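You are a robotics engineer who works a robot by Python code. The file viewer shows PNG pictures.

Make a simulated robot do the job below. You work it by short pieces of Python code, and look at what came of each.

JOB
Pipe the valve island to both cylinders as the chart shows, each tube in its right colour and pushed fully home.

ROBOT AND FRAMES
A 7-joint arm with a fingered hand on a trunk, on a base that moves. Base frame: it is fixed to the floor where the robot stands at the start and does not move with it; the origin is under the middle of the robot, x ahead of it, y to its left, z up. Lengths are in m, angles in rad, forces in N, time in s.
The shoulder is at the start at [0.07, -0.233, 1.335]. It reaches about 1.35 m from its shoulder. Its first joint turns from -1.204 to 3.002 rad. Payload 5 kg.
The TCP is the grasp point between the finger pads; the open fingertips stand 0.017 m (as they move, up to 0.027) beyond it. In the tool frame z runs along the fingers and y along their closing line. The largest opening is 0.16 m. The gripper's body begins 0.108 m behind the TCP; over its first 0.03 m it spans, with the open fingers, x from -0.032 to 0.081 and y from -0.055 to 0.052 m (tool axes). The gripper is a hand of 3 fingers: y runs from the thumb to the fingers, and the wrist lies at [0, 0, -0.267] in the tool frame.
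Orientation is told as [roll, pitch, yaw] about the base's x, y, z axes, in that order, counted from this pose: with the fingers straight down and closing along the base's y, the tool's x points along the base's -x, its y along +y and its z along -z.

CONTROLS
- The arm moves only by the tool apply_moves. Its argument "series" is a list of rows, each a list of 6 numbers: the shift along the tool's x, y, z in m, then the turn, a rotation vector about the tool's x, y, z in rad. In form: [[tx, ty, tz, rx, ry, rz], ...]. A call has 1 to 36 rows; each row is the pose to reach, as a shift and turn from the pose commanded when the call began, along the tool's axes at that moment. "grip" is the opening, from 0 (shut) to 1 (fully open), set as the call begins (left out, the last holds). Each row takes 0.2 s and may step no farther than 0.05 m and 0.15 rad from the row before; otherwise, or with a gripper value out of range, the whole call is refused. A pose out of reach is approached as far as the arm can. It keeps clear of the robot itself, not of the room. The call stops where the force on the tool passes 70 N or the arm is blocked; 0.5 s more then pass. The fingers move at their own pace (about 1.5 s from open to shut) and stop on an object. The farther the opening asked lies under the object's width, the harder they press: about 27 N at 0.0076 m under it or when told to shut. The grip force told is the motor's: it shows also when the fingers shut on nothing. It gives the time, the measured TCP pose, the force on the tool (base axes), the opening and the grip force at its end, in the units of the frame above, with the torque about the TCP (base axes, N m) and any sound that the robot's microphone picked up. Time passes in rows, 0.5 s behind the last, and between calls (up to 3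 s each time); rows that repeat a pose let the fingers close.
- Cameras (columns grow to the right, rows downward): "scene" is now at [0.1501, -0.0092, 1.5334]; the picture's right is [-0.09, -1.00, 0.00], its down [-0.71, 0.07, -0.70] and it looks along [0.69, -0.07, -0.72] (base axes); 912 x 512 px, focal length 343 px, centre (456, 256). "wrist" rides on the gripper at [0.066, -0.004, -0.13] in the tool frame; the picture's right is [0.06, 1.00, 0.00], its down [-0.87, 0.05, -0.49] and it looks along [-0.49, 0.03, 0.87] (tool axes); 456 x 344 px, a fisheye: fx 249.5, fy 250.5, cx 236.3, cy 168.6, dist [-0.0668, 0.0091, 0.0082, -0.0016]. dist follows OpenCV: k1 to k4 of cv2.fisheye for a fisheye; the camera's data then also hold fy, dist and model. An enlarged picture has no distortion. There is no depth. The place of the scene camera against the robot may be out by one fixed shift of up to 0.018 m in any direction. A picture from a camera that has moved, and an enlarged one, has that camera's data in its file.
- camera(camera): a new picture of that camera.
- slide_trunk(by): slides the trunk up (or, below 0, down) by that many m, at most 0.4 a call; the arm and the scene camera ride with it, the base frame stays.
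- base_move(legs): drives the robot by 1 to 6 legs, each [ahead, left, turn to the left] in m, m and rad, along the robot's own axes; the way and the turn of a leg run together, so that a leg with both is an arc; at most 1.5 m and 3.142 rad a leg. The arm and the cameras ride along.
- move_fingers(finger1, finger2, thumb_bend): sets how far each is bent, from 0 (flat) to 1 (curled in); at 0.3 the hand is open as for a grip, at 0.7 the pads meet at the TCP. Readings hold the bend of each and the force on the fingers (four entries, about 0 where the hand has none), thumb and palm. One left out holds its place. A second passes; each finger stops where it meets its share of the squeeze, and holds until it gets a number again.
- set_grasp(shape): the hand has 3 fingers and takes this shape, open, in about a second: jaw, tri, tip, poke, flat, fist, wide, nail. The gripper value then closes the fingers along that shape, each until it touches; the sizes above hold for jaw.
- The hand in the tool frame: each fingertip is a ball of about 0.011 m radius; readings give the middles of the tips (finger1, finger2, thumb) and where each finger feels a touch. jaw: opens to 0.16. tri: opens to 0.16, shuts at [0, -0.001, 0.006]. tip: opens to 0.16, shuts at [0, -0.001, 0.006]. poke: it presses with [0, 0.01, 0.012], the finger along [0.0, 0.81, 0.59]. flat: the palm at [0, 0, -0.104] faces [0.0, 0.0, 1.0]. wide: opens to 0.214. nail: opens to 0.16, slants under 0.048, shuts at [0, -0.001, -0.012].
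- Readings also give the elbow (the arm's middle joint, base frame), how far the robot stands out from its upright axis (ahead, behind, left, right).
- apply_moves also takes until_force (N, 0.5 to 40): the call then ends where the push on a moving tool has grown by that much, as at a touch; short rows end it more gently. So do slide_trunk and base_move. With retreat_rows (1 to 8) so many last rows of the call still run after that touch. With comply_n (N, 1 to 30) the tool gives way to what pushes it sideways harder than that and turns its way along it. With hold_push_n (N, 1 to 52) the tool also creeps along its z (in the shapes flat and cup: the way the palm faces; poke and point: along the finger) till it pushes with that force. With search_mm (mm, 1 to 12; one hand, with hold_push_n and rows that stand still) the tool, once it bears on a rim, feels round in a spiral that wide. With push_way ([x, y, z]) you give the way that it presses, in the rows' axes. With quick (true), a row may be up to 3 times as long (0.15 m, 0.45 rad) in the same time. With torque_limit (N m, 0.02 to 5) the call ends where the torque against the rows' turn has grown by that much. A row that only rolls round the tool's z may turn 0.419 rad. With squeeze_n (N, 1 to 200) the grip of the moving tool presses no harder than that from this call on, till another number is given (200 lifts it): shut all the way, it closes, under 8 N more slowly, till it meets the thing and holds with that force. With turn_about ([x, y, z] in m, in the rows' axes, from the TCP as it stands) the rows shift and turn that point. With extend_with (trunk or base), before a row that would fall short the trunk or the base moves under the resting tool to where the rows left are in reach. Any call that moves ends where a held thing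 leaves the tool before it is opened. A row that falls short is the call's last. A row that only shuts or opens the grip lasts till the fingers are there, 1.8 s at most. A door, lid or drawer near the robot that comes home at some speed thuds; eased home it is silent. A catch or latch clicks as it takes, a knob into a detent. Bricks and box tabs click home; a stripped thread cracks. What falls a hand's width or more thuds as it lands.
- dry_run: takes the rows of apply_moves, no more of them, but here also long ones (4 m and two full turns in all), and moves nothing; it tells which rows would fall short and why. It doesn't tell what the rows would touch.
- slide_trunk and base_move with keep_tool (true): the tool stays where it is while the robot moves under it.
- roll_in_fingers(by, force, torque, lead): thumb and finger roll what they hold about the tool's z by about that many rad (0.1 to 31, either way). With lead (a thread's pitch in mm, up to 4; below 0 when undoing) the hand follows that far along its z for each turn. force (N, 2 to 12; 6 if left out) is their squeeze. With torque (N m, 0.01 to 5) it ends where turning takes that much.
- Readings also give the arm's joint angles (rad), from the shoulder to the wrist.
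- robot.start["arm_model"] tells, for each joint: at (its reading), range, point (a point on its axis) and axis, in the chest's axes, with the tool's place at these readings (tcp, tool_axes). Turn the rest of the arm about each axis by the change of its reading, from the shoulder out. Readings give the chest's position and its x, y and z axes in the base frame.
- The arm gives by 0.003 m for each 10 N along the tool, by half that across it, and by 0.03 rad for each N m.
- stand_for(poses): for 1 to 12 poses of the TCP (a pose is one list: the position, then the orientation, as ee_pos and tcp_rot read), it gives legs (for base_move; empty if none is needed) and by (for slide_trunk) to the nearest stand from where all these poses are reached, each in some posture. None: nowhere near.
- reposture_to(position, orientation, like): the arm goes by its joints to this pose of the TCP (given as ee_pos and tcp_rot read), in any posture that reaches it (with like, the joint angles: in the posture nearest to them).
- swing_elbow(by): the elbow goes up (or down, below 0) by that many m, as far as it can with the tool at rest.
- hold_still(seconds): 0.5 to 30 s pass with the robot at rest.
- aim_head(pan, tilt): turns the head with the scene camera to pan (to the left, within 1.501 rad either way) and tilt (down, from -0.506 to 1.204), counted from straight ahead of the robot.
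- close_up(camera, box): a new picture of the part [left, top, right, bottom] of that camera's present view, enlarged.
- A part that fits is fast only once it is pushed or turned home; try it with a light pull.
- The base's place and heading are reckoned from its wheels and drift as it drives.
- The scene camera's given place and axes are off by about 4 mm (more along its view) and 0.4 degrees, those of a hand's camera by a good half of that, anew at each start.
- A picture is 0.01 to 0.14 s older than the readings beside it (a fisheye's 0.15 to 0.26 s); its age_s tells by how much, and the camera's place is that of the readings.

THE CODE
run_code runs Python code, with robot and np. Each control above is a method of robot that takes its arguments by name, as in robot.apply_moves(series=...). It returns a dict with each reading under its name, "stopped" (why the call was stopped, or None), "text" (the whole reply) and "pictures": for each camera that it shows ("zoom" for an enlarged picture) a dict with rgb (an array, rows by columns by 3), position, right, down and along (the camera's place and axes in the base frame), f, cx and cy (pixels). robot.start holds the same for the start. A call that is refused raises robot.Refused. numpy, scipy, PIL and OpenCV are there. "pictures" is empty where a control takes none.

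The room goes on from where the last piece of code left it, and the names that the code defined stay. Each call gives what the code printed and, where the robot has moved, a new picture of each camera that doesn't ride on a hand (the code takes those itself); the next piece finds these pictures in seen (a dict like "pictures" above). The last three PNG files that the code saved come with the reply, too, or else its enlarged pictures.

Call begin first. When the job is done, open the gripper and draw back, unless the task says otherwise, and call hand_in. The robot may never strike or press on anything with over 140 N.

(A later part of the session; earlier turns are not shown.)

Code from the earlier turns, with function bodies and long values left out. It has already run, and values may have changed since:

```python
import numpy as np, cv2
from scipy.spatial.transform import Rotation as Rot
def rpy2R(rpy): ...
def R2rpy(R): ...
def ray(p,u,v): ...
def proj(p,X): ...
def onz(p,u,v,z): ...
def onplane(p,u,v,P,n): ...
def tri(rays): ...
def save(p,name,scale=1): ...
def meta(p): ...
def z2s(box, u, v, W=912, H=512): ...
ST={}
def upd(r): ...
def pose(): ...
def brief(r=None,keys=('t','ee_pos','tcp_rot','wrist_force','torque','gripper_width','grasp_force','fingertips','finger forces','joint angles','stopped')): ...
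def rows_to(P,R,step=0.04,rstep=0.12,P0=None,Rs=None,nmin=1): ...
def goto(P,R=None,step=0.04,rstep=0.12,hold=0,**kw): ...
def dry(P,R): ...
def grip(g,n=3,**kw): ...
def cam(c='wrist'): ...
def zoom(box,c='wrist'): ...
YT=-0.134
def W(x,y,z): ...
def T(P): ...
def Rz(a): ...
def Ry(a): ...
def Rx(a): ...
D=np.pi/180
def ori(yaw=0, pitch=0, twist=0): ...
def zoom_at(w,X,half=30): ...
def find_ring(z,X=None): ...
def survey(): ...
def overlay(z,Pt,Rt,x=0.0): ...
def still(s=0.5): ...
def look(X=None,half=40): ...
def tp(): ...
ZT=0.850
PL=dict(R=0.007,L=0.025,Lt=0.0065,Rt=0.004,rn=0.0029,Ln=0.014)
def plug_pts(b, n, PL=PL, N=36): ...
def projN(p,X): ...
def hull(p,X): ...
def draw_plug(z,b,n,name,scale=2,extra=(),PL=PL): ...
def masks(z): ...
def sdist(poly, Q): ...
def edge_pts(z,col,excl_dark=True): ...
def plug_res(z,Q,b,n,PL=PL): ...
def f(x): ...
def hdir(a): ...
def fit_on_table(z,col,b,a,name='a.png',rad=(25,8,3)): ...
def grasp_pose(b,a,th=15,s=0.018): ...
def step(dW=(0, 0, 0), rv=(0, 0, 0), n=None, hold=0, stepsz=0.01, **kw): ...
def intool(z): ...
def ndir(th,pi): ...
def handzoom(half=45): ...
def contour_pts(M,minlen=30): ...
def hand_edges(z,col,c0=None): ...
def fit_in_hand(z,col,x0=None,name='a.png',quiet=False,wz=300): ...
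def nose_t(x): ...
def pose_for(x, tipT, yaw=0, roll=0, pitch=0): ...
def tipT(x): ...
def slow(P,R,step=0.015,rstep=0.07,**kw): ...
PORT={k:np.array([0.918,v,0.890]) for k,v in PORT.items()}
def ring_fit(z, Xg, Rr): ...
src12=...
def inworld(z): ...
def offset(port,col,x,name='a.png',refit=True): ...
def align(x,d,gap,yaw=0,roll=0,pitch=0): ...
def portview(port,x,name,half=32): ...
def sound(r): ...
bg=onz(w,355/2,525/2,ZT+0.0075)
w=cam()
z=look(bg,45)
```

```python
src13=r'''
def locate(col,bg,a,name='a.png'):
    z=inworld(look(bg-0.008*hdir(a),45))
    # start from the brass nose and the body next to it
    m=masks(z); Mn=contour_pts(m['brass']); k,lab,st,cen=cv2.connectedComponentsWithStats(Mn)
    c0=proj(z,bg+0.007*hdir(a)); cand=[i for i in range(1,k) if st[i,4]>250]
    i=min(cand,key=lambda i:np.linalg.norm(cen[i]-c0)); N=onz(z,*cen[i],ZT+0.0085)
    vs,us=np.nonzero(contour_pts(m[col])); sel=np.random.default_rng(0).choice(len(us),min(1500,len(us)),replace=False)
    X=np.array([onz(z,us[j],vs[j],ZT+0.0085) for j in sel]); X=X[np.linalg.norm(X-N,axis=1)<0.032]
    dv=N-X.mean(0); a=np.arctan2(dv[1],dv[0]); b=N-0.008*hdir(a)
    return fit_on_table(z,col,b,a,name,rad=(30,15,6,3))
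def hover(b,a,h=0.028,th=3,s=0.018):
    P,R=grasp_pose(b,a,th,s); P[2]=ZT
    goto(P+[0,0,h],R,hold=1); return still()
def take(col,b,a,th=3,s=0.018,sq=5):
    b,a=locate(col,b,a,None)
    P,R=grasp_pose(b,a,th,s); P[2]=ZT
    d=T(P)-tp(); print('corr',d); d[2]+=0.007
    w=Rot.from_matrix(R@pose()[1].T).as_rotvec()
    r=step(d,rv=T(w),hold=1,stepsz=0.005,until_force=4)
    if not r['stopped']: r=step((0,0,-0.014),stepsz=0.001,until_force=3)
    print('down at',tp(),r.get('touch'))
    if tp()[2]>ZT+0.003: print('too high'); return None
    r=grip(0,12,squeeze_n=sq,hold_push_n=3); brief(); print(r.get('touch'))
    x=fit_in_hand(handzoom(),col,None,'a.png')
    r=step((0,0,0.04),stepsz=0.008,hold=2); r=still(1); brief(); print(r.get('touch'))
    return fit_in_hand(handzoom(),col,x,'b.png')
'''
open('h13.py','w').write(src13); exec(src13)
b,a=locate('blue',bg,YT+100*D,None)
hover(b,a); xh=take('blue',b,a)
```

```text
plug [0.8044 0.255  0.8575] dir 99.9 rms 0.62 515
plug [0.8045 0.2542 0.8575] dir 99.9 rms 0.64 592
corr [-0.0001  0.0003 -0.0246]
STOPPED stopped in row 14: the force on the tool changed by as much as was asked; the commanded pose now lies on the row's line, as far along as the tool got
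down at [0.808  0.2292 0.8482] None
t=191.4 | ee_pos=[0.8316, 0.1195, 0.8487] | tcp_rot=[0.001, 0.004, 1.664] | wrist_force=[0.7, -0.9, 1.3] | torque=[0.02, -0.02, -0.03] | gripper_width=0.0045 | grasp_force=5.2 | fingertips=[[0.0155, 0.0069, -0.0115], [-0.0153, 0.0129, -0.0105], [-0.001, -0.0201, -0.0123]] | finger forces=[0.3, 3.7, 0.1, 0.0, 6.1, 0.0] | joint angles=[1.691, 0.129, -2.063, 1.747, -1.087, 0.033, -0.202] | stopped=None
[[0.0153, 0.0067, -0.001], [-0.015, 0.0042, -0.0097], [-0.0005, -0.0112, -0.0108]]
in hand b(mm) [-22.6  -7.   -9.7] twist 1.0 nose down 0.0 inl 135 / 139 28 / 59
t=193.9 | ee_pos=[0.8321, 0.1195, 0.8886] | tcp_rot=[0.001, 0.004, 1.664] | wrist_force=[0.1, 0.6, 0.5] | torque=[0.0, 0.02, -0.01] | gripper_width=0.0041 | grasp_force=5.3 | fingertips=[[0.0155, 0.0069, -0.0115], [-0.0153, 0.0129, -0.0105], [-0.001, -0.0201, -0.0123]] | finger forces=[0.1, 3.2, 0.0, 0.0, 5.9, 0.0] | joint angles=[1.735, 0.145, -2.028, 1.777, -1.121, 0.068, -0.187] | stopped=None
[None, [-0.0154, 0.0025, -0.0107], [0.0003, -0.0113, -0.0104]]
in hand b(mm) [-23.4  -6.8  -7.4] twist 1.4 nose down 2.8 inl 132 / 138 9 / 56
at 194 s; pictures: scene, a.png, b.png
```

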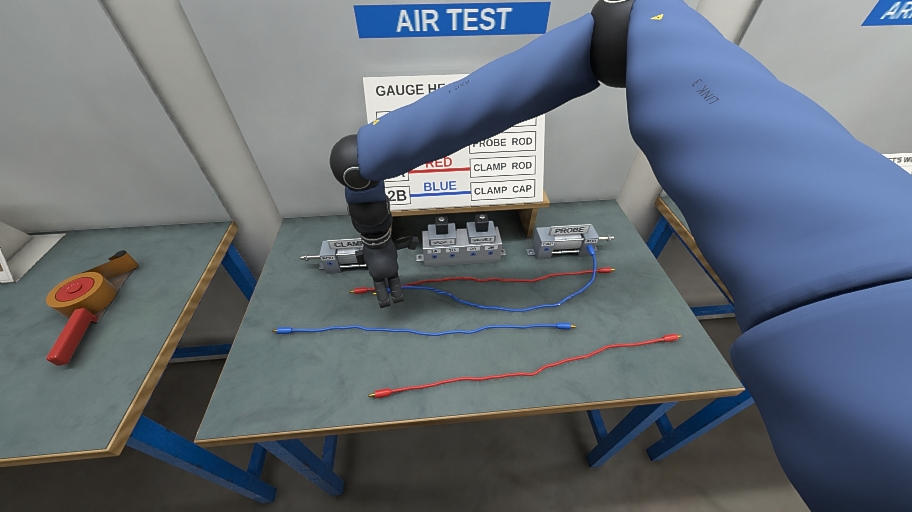

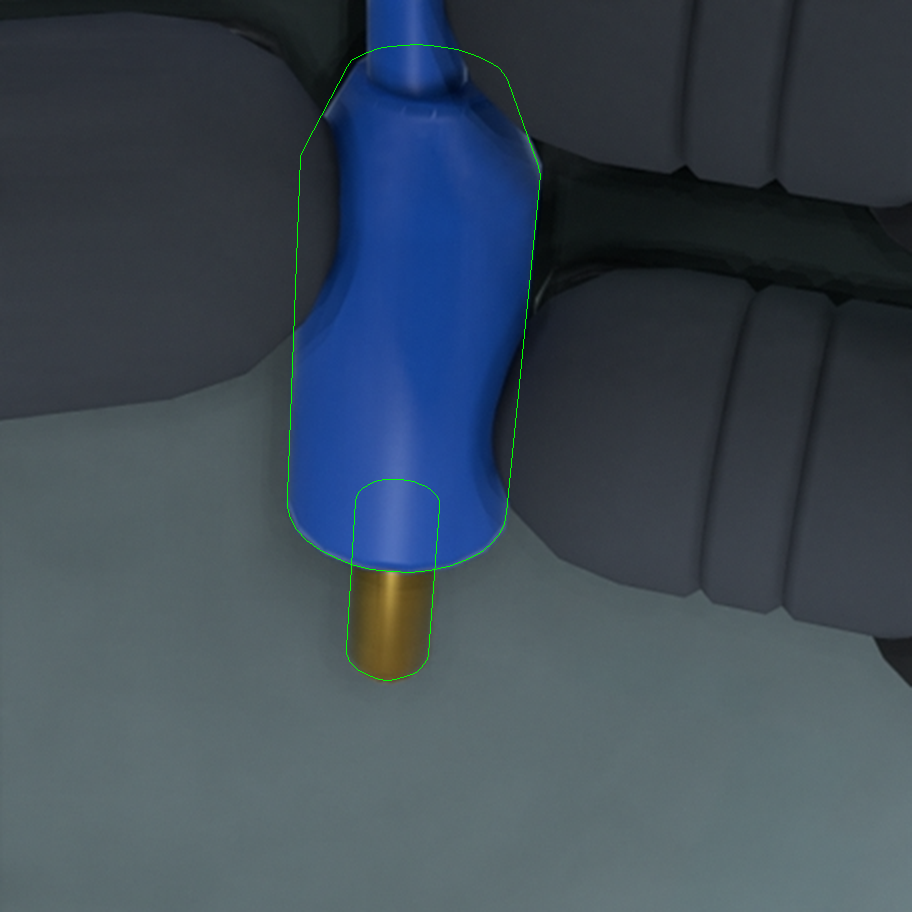

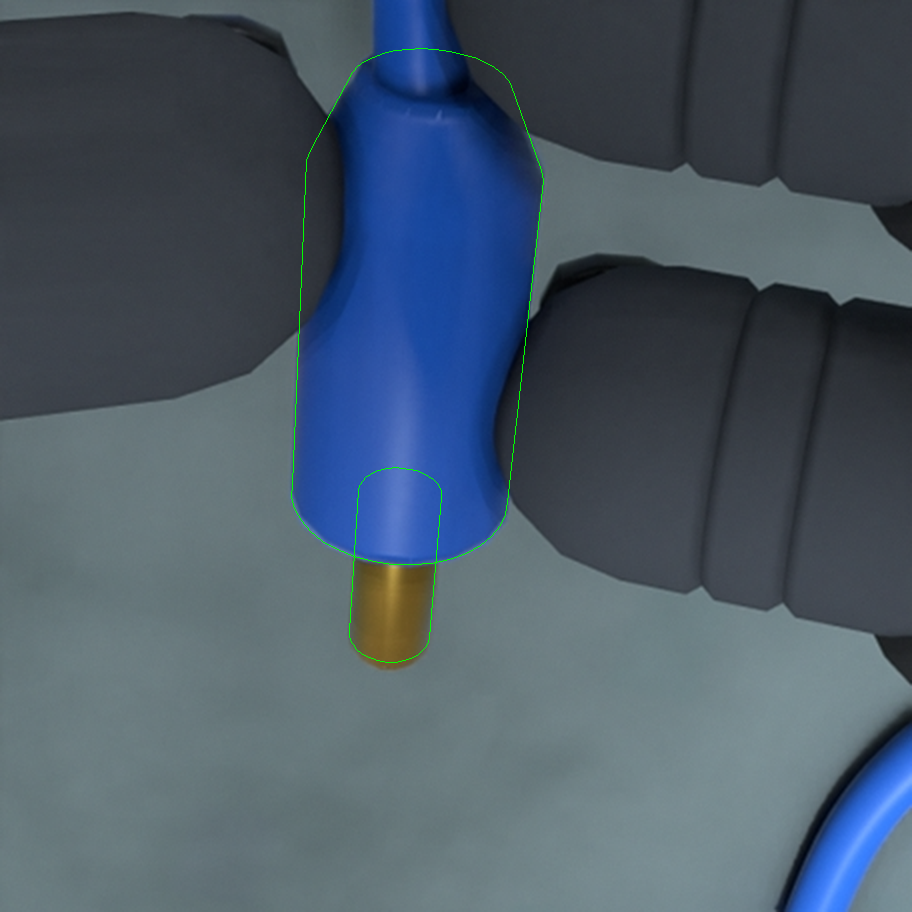

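```python
PL.update(rn=0.0027)
def carry(x,way,roll=0):
    for i,(t,yaw) in enumerate(way):
        r=slow(*pose_for(x,t,yaw,roll*(i+1)/len(way)),hold=1 if i==len(way)-1 else 0)
        if r['stopped']: return False
    still(0.8); brief(); print(ST['r'].get('touch')); return True
ok=carry(xh,[((0.82,0.19,0.90),60),((0.84,0.10,0.90),15),((0.875,0.066,0.892),0)])
if ok:
    xh,d=offset('1B','blue',xh,None)
    align(xh,d,0.018); xh,d=offset('1B','blue',xh,'a.png')
    draw_plug(intool(handzoom()),xh[:3],ndir(xh[3],xh[4]),'b.png',PL=PL)
```

```text
t=201.7 | ee_pos=[0.8389, -0.0411, 0.8833] | tcp_rot=[-0.003, -0.055, -0.114] | wrist_force=[-0.5, 0.1, 0.5] | torque=[0.01, -0.06, 0.01] | gripper_width=0.0039 | grasp_force=4.7 | fingertips=[[0.0155, 0.0069, -0.0115], [-0.0153, 0.0129, -0.0105], [-0.001, -0.0201, -0.0123]] | finger forces=[0.1, 3.5, 0.1, 0.0, 5.7, 0.1] | joint angles=[1.623, 0.456, -1.913, 1.874, -1.246, -0.106, 1.384] | stopped=None
[None, [-0.015, 0.0037, -0.0095], [0.0007, -0.011, -0.0106]]
in hand b(mm) [-22.9  -6.7  -8. ] twist 1.4 nose down 1.0 inl 106 / 120 56 / 56
ring [0.9161 0.0647 0.8932] sd 0.059 nose->ring mm [42.7 -0.3  0.1] axis yaw,up -0.3 2.1
in hand b(mm) [-23.   -6.7  -7.9] twist 1.6 nose down 0.8 inl 115 / 129 54 / 56
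ring [0.9174 0.0647 0.8928] sd 0.069 nose->ring mm [18.7 -0.1  0.5] axis yaw,up -0.3 0.2
at 203 s; pictures: scene, a.png, b.png
```

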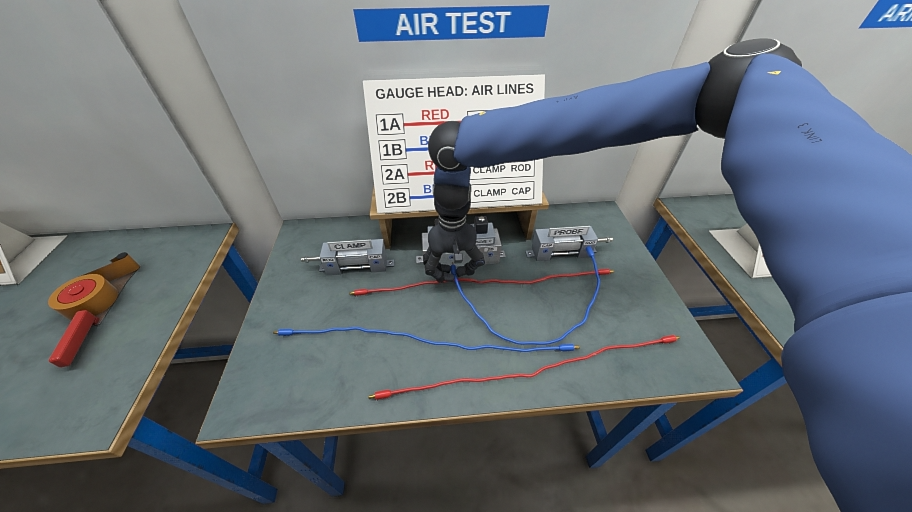

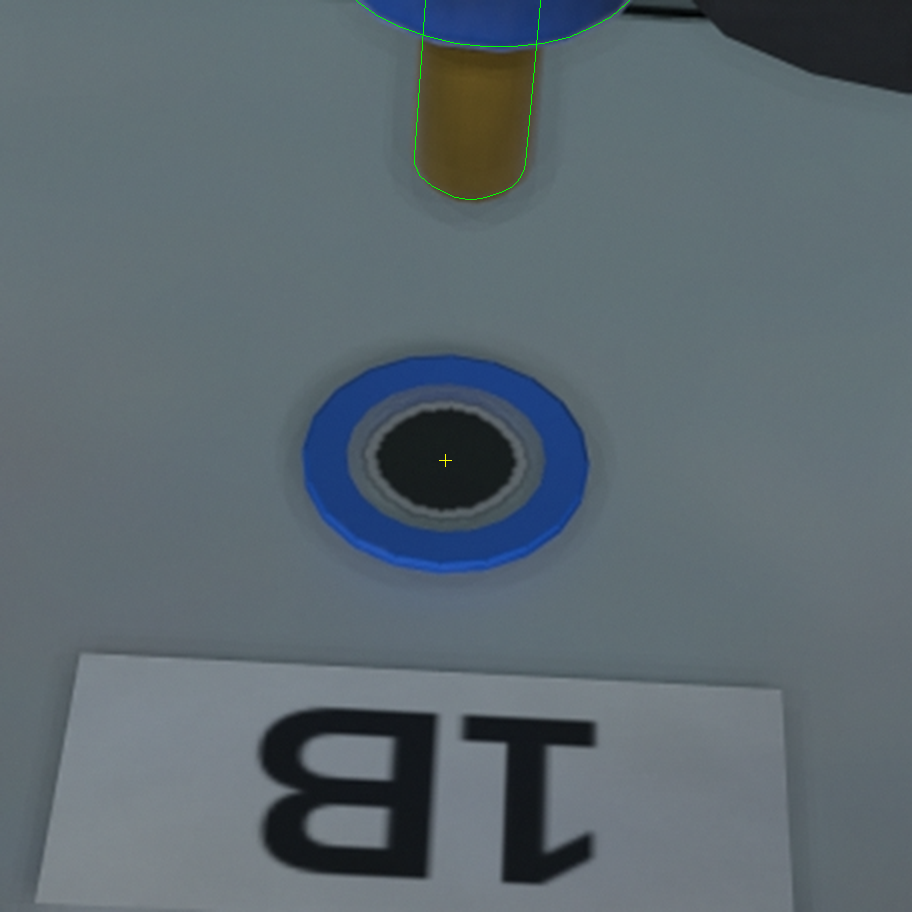

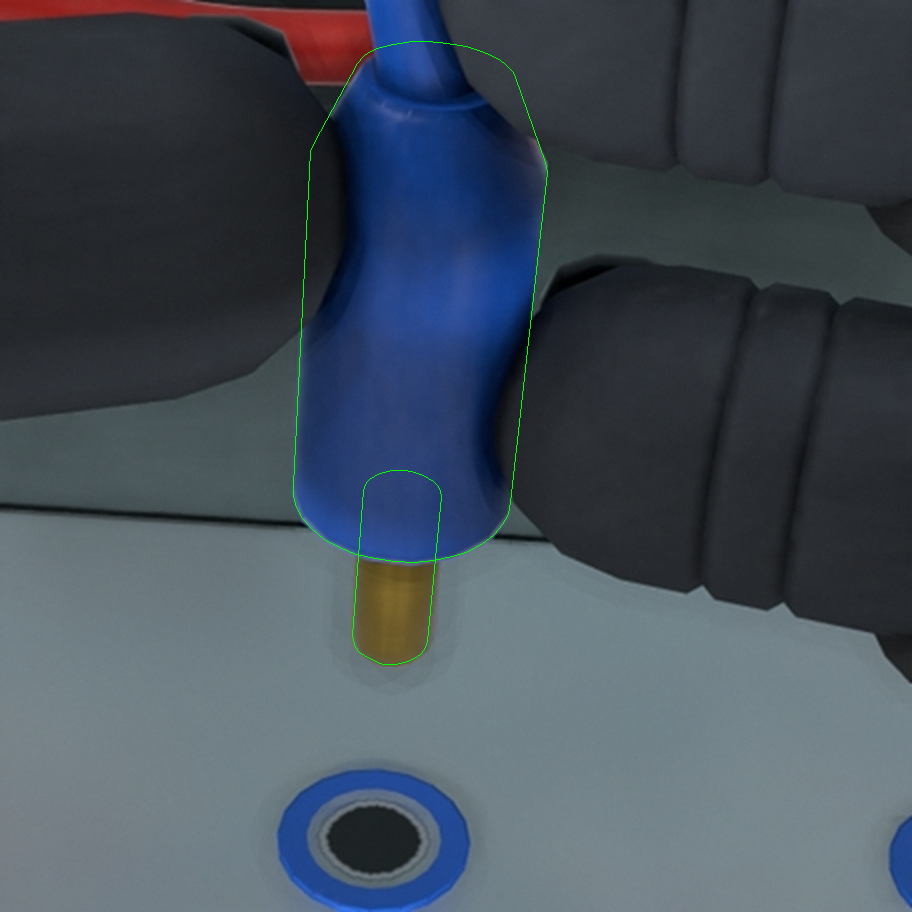

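```python
def enter(port,col,x,d,bias=-0.0006):
    r=step((d[0]-0.011,d[1],d[2]+bias),stepsz=0.003,hold=1); still(0.6)
    x,d=offset(port,col,x,'a.png',refit=False)
    if d is None: d=np.array([0.011,0,-bias])
    r=step((d[0]-0.003,d[1],d[2]+bias),stepsz=0.002,until_force=2.5); t0=tipT(x)[0][0]+0.003
    if not r['stopped']: r=step((0.009,0,0),stepsz=0.001,until_force=3)
    sound(r); r=still(0.6); print('F',T(r['mean force']),'depth mm',round((tipT(x)[0][0]-t0)*1000,1)); portview(port,x,'b.png')
enter('1B','blue',xh,d)
```

```text
ring [0.9173 0.0646 0.8937] sd 0.074 nose->ring mm [10.8 -0.8  0.4] axis yaw,up -0.3 0.2
STOPPED stopped in row 9: the force on the tool changed by as much as was asked; the commanded pose now lies on the row's line, as far along as the tool got
F [-2.0648 -0.1774 -0.09  ] depth mm 4.6
at 209 s; pictures: scene, a.png, b.png
```

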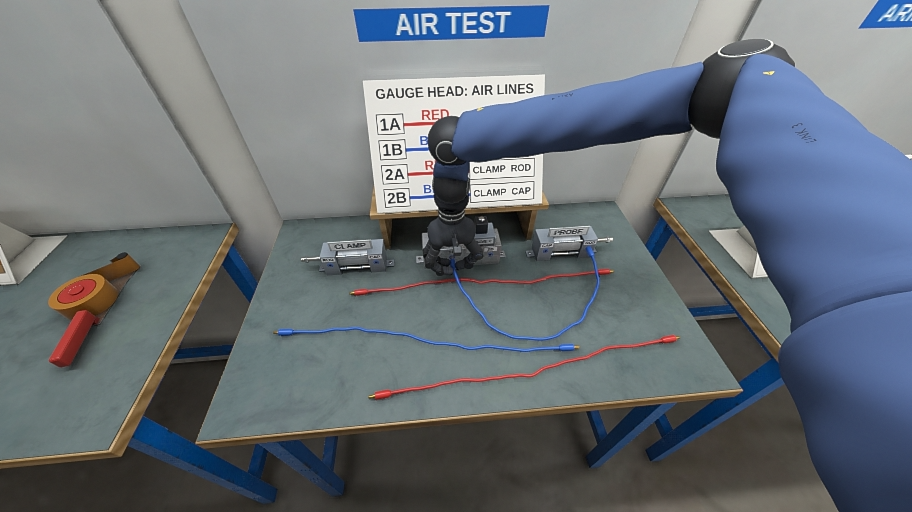

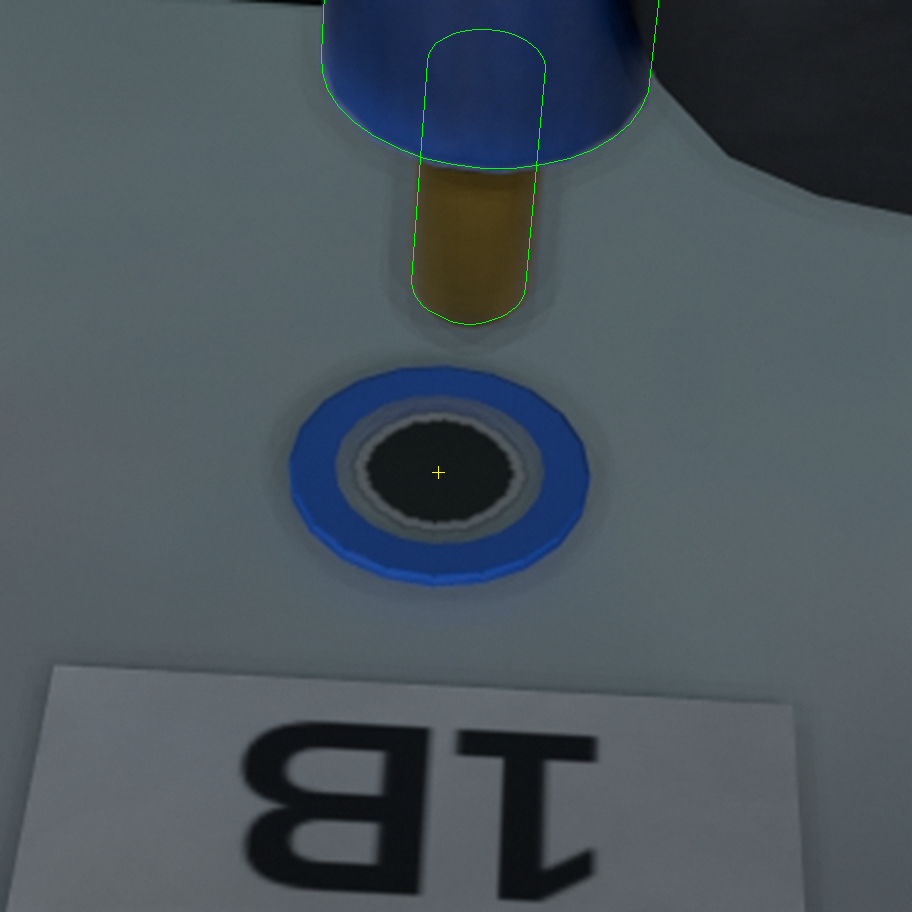

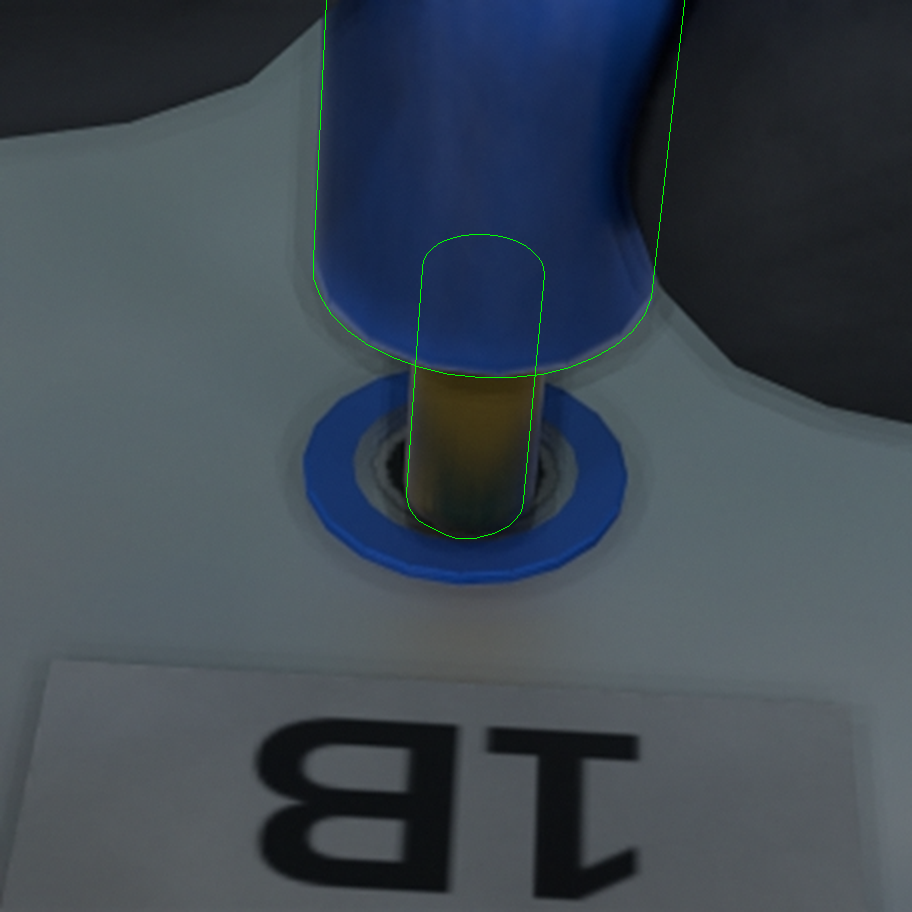

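```python
src12=src12.replace('ring_fit(z,Xg,0.0075)','ring_fit(z,Xg,0.00765)'); exec(src12); open('h12.py','w').write(src12)
def retry(port,x,dy,dz):
    t0=tipT(x)[0][0]
    r=step((-0.002,0,0),n=2,hold=1)
    r=step((0,dy,dz),n=2,hold=1)
    r=step((0.007,0,0),stepsz=0.001,until_force=3); sound(r); r=still(0.6); print('F',T(r['mean force']),'gain mm',round((tipT(x)[0][0]-t0)*1000,1)); portview(port,x,'b.png')
retry('1B',xh,-0.0003,-0.002)
```

```text
STOPPED stopped in row 7: the force on the tool changed by as much as was asked; the commanded pose now lies on the row's line, as far along as the tool got
F [-0.6345  0.0658 -0.28  ] gain mm 4.8
at 213 s; pictures: scene, b.png
```

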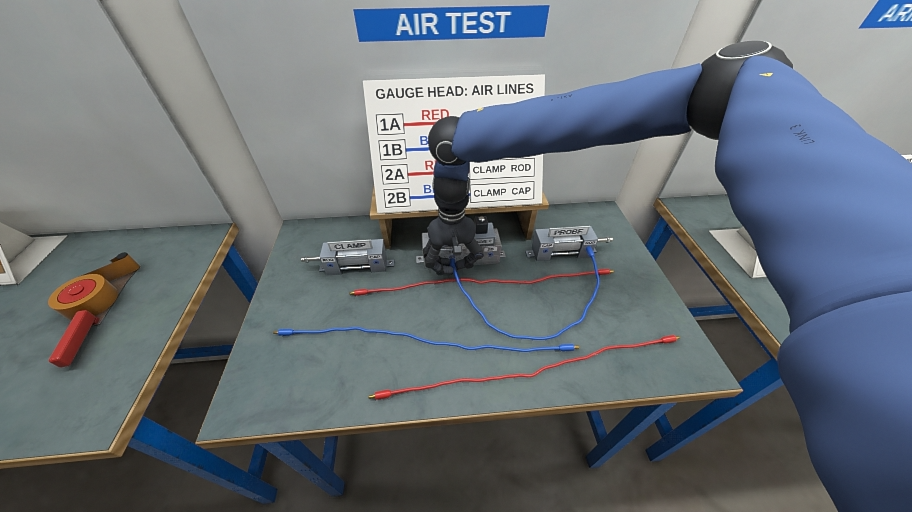

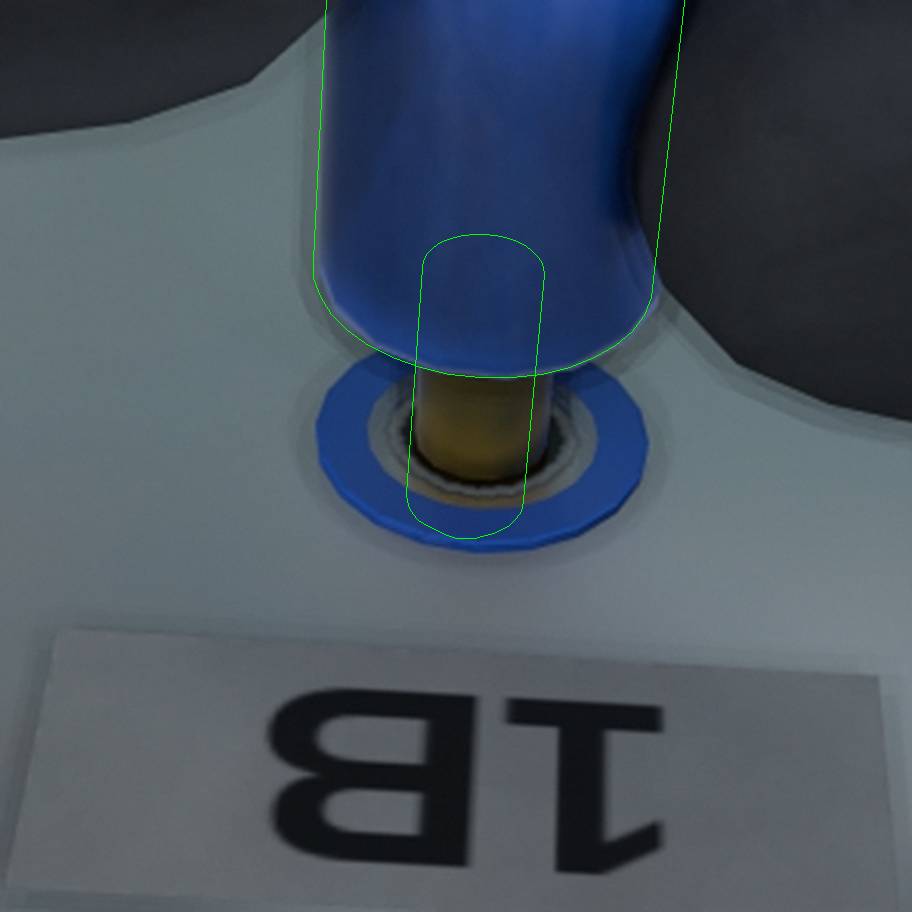

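```python
def heard(r): return [l for l in r['text'].split('\n') if l.startswith('heard')]
def home(port,x,Fmax=22,nmax=10):
    r=grip(0,3,squeeze_n=10); t0=tipT(x)[0][0]; snap=False
    for i in range(nmax):
        r=step((0.003 if i<3 else 0.002,0,0),n=3,hold=2,squeeze_n=10 if i<1 else 15); h=heard(r); F=T(r['mean force'])
        print(i,round((tipT(x)[0][0]-t0)*1000,1),F,r['finger forces'],h)
        if any('snap' in s for s in h): snap=True
        if snap or -F[0]>Fmax or r['stopped']: break
    portview(port,x,'a.png'); print(r.get('touch')); return snap
def tug(port,x):
    F=T(ST['r']['mean force'])
    for i in range(3):
        if -F[0]>13: break
        r=step((0.001,0,0),n=1,hold=2); F=T(r['mean force']); print('push',F,tipT(x)[0],heard(r))
    for i in range(12):
        r=step((-0.0015,0,0),n=1,hold=2); F=T(r['mean force'])
        if F[0]>4.5: break
    print('pull',F,tipT(x)[0],heard(r)); portview(port,x,'b.png')
    step((0.0012,0,0),n=1,hold=1)
    return F[0]>4.5
snap=home('1B',xh)
if snap: tug('1B',xh)
```

```text
0 1.0 [-3.1846  0.0449 -0.12  ] [0.9, 5.7, 0.0, 0.0, 10.4, 0.1] []
1 3.1 [-6.4861  1.0327  0.42  ] [2.2, 9.2, 0.1, 0.0, 14.9, 0.0] []
2 5.6 [-10.6251  -0.1509   0.96  ] [2.5, 8.8, 0.1, 0.0, 15.5, 0.0] []
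3 8.3 [-9.4508 -0.6283 -0.29  ] [2.4, 8.5, 0.0, 0.1, 15.7, 0.0] ['heard: snap']
[[0.0082, 0.0024, -0.0087], [-0.0148, 0.0043, -0.0091], [0.0002, -0.0099, -0.0109]]
push [-9.3132  0.6718  0.96  ] [0.9339 0.0641 0.891 ] []
push [-11.4632   0.4526   0.16  ] [0.9352 0.0646 0.8907] []
push [-12.5618  -0.2303   1.73  ] [0.9355 0.0647 0.8904] []
pull [6.0927 1.4369 0.11  ] [0.9348 0.0641 0.8915] []
at 225 s; pictures: scene, a.png, b.png
```

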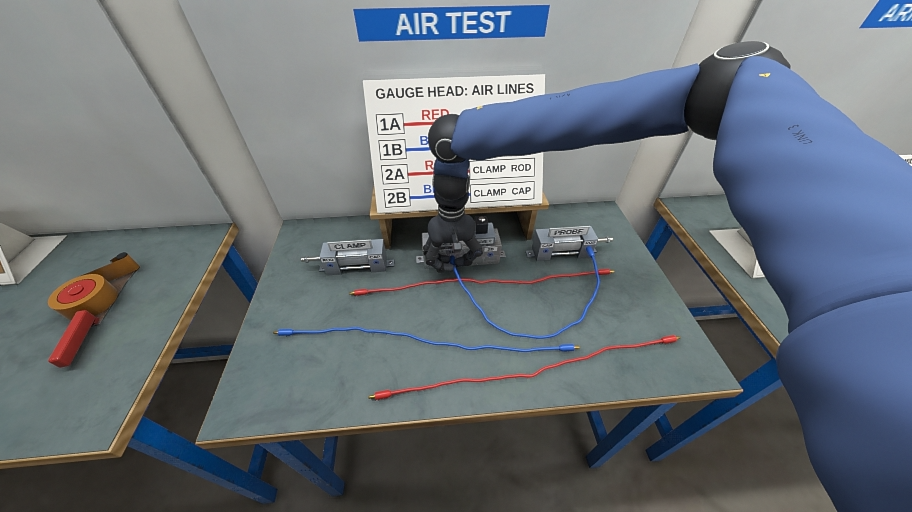

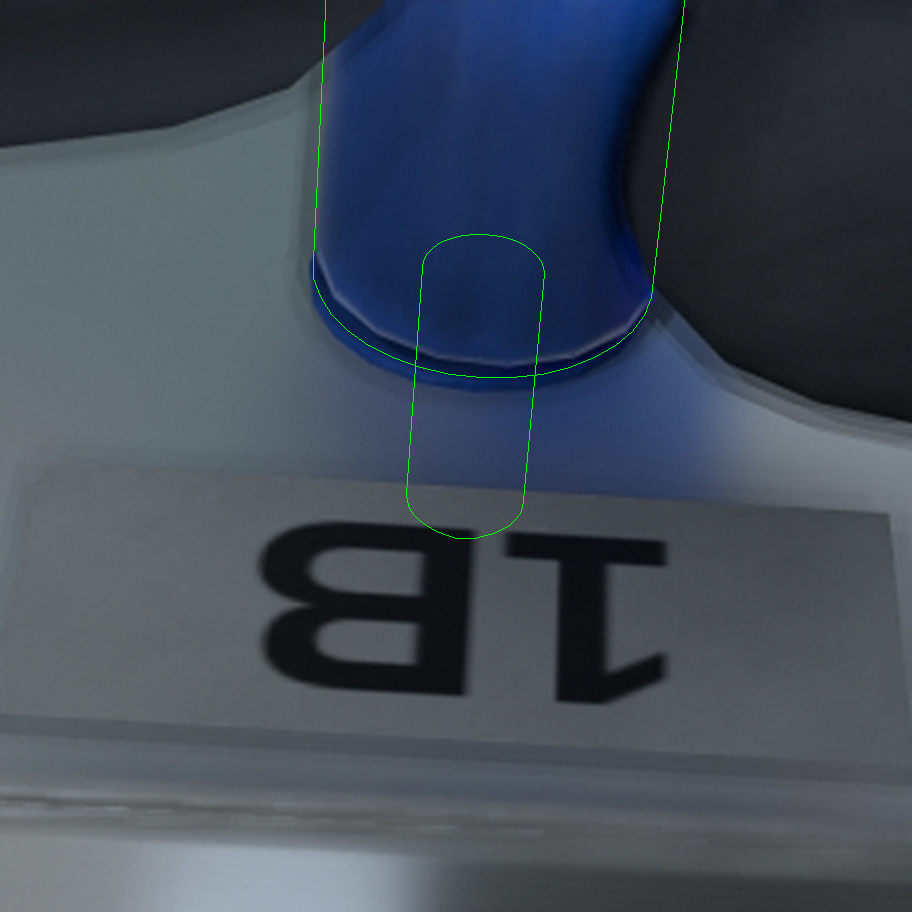

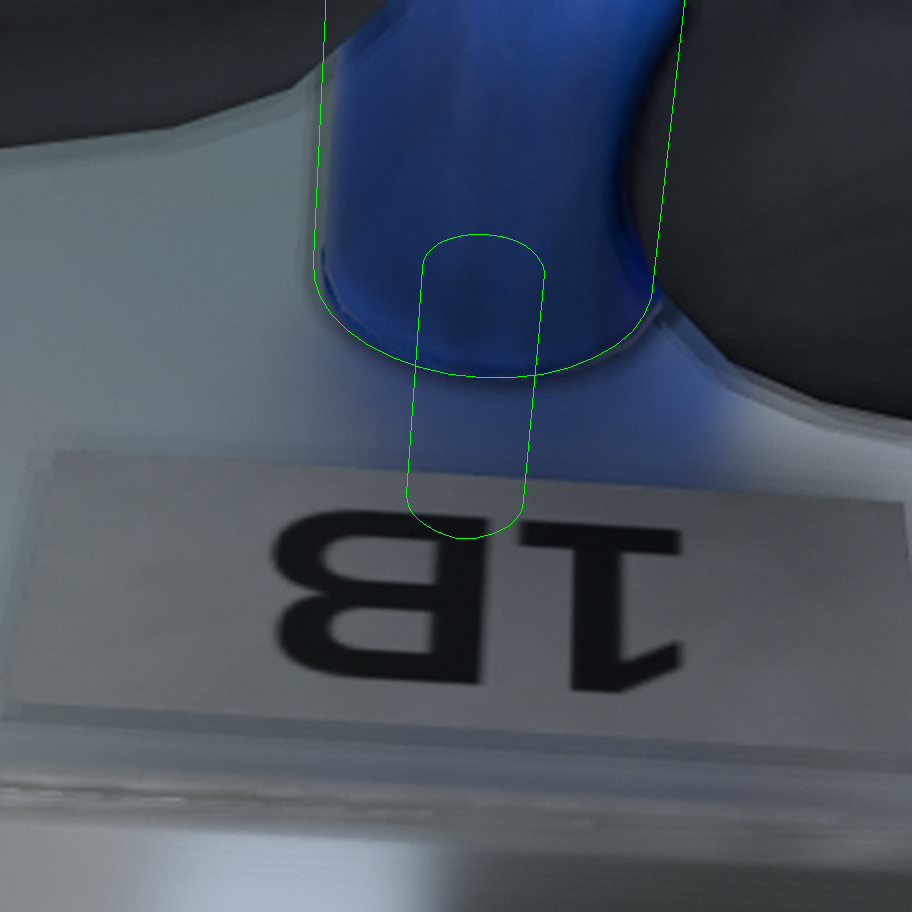

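```python
def leave(port,g=0.16,name='a.png'):
    r=grip(g,5); print('open F',r['wrist_force'],r['finger forces'])
    r=step((-0.004,0,0.012),stepsz=0.004,until_force=5)
    if r['stopped']: return
    r=step((-0.02,0,0.07),stepsz=0.015,hold=1)
    p=PORT[port]; r=goto(W(p[0]+0.0,p[1],1.02),ori(0,-8),grip=0.4,hold=1); still()
    z=look(W(*p)+[-0.01,0,0],30); save(z,name,2)
r=grip(0.16,5); print('open F',r['wrist_force'],r['finger forces'])
r=step((-0.004,0,0.012),stepsz=0.004,until_force=5)
r=step((-0.005,0,0.06),stepsz=0.015,hold=1); still()
z=look(W(*PORT['1B'])+[-0.01,0,0],30); save(z,'a.png',2)
r=goto(W(0.82,0.2,0.97),ori(45,0))
r=goto(W(0.83,0.30,0.94),ori(100,0),hold=1); still(); brief()
w=cam(); save(w,'b.png',2)
```

```text
open F [0.0, 0.2, -0.1] [0.0, 0.2, 0.0, 0.0, 0.0, 0.0]
t=235.2 | ee_pos=[0.8636, 0.1856, 0.9405] | tcp_rot=[0.005, -0.002, 1.612] | wrist_force=[0.5, -0.1, -0.3] | torque=[-0.01, 0.01, 0.03] | gripper_width=0.026 | grasp_force=0.0 | fingertips=[[0.0153, 0.0239, -0.0117], [-0.0145, 0.0234, -0.0125], [0.0001, -0.0251, -0.0127]] | finger forces=[0.0, 0.1, 0.0, 0.1, 0.0, 0.0] | joint angles=[1.838, 0.01, -2.068, 1.669, -1.056, 0.218, -0.098] | stopped=None
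at 235 s; pictures: scene, a.png, b.png
```

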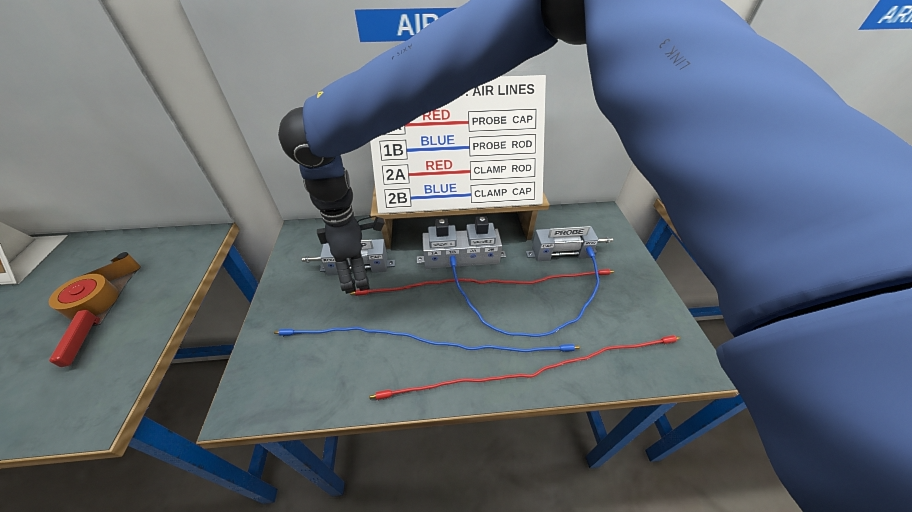

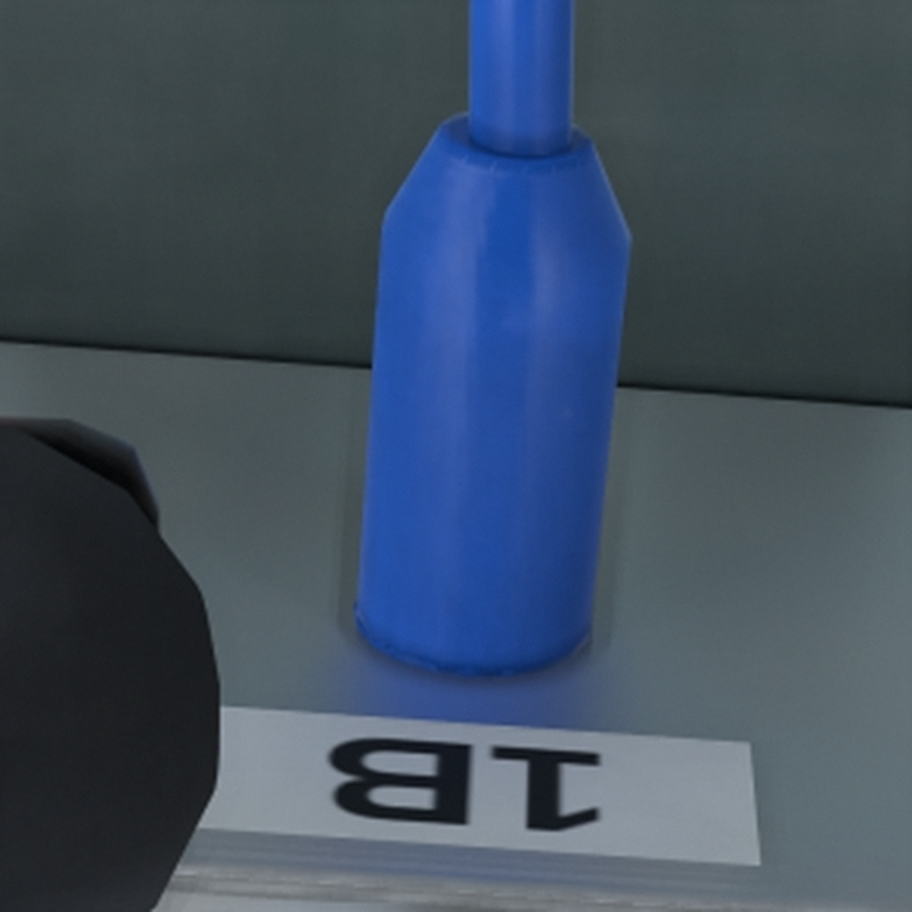

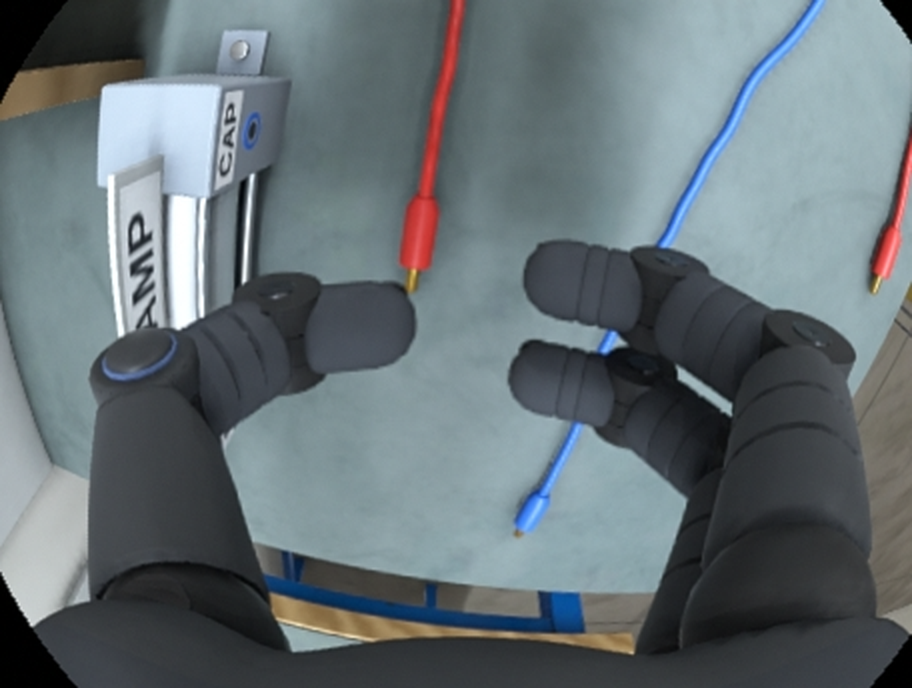

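```python
for nm,(u,v) in {'r tip':(411,292),'r front':(415,265),'r rear':(424,197),'r1':(437,120),'r2':(457,5),'bn1':(815,5),'bn2':(745,95),'bn3':(670,235),'bn4':(575,430),'bn rear':(540,497),'bn tip':(517,537),'rn tip':(875,293),'blk':(290,80),'blk top':(220,85)}.items():
    print(nm,T(onz(w,u/2,v/2,ZT+0.005)))
r=goto(W(0.82,0.21,0.98),ori(90,0))
r=upd(robot.set_grasp(shape='jaw')); r=grip(0.2,8)
r=goto(W(0.852,0.195,0.93),ori(90,0),hold=1); still()
w=cam(); save(w,'a.png',2)
for nm,(u,v) in {}.items(): pass
```

```text
r tip [0.8505 0.3376 0.855 ]
r front [0.8512 0.3237 0.855 ]
r rear [0.8537 0.2909 0.855 ]
r1 [0.8558 0.2557 0.855 ]
r2 [0.8598 0.2026 0.855 ]
bn1 [0.6929 0.127  0.855 ]
bn2 [0.7219 0.1972 0.855 ]
bn3 [0.7374 0.2781 0.855 ]
bn4 [0.7448 0.4003 0.855 ]
bn rear [0.7464 0.459  0.855 ]
bn tip [0.7481 0.5035 0.855 ]
rn tip [0.5707 0.2622 0.855 ]
blk [0.9247 0.2477 0.855 ]
blk top [0.9609 0.2524 0.855 ]
at 243 s; pictures: scene, a.png
```

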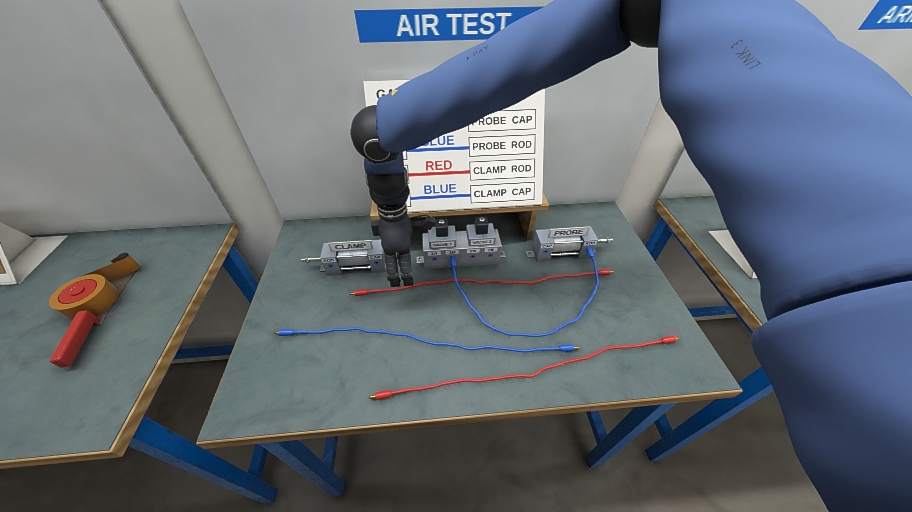

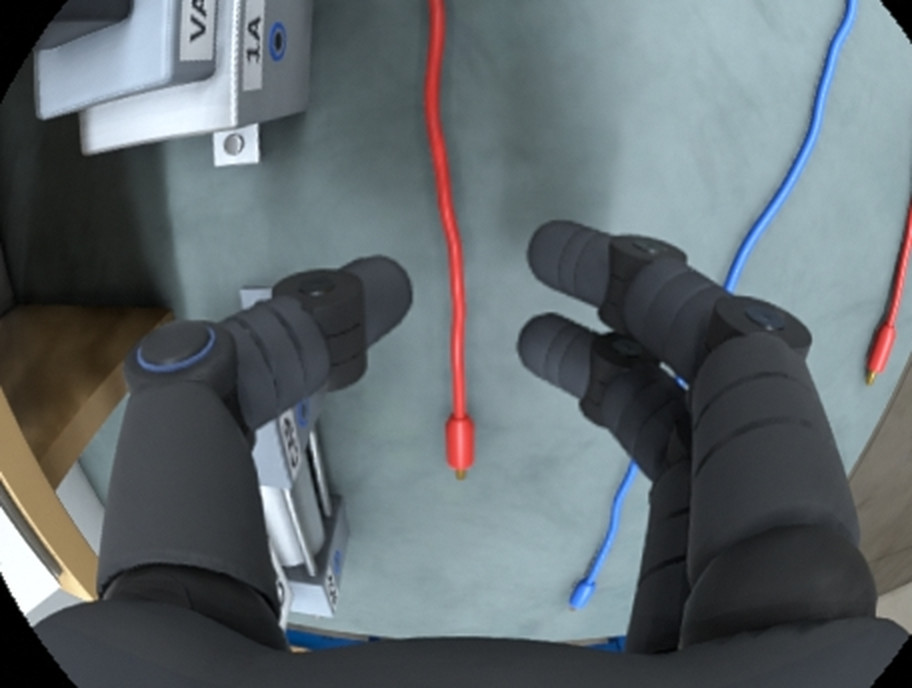

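```python
r=step((0.002,0,0.8715-tp()[2]),stepsz=0.005,until_force=3); brief()
if not r['stopped']:
    r=step((-0.042,0.01,0),stepsz=0.005,until_force=4); still()
w=cam(); save(w,'a.png',2)
r=step((0.004,0,0),n=1); r=step((0,0,0.09),stepsz=0.02)
r=goto(W(0.80,0.29,0.97),ori(97,0))
r=upd(robot.set_grasp(shape='nail')); r=grip(0.17,8)
r=goto(W(0.80,0.30,0.94),ori(97,0),hold=1); still()
w=cam(); save(w,'b.png',2)
b,a=locate('red',W(0.81,0.32,0.8575),YT+100*D,'c.png')
```

```text
t=245.8 | ee_pos=[0.8723, 0.0779, 0.8706] | tcp_rot=[-0.002, -0.002, 1.437] | wrist_force=[-0.5, 0.1, -0.3] | torque=[0.0, 0.0, -0.02] | gripper_width=0.0322 | grasp_force=0.0 | fingertips=[[0.0146, 0.0273, 0.0052], [-0.0147, 0.0273, 0.0062], [0.0013, -0.0276, 0.0047]] | finger forces=[0.0, 0.0, 0.0, 0.0, 0.1, 0.0] | joint angles=[1.768, 0.157, -2.145, 1.712, -1.011, 0.113, -0.038] | stopped=None
plug [0.8364 0.3265 0.8575] dir 82.2 rms 0.43 369
at 258 s; pictures: scene, a.png, b.png, c.png
```

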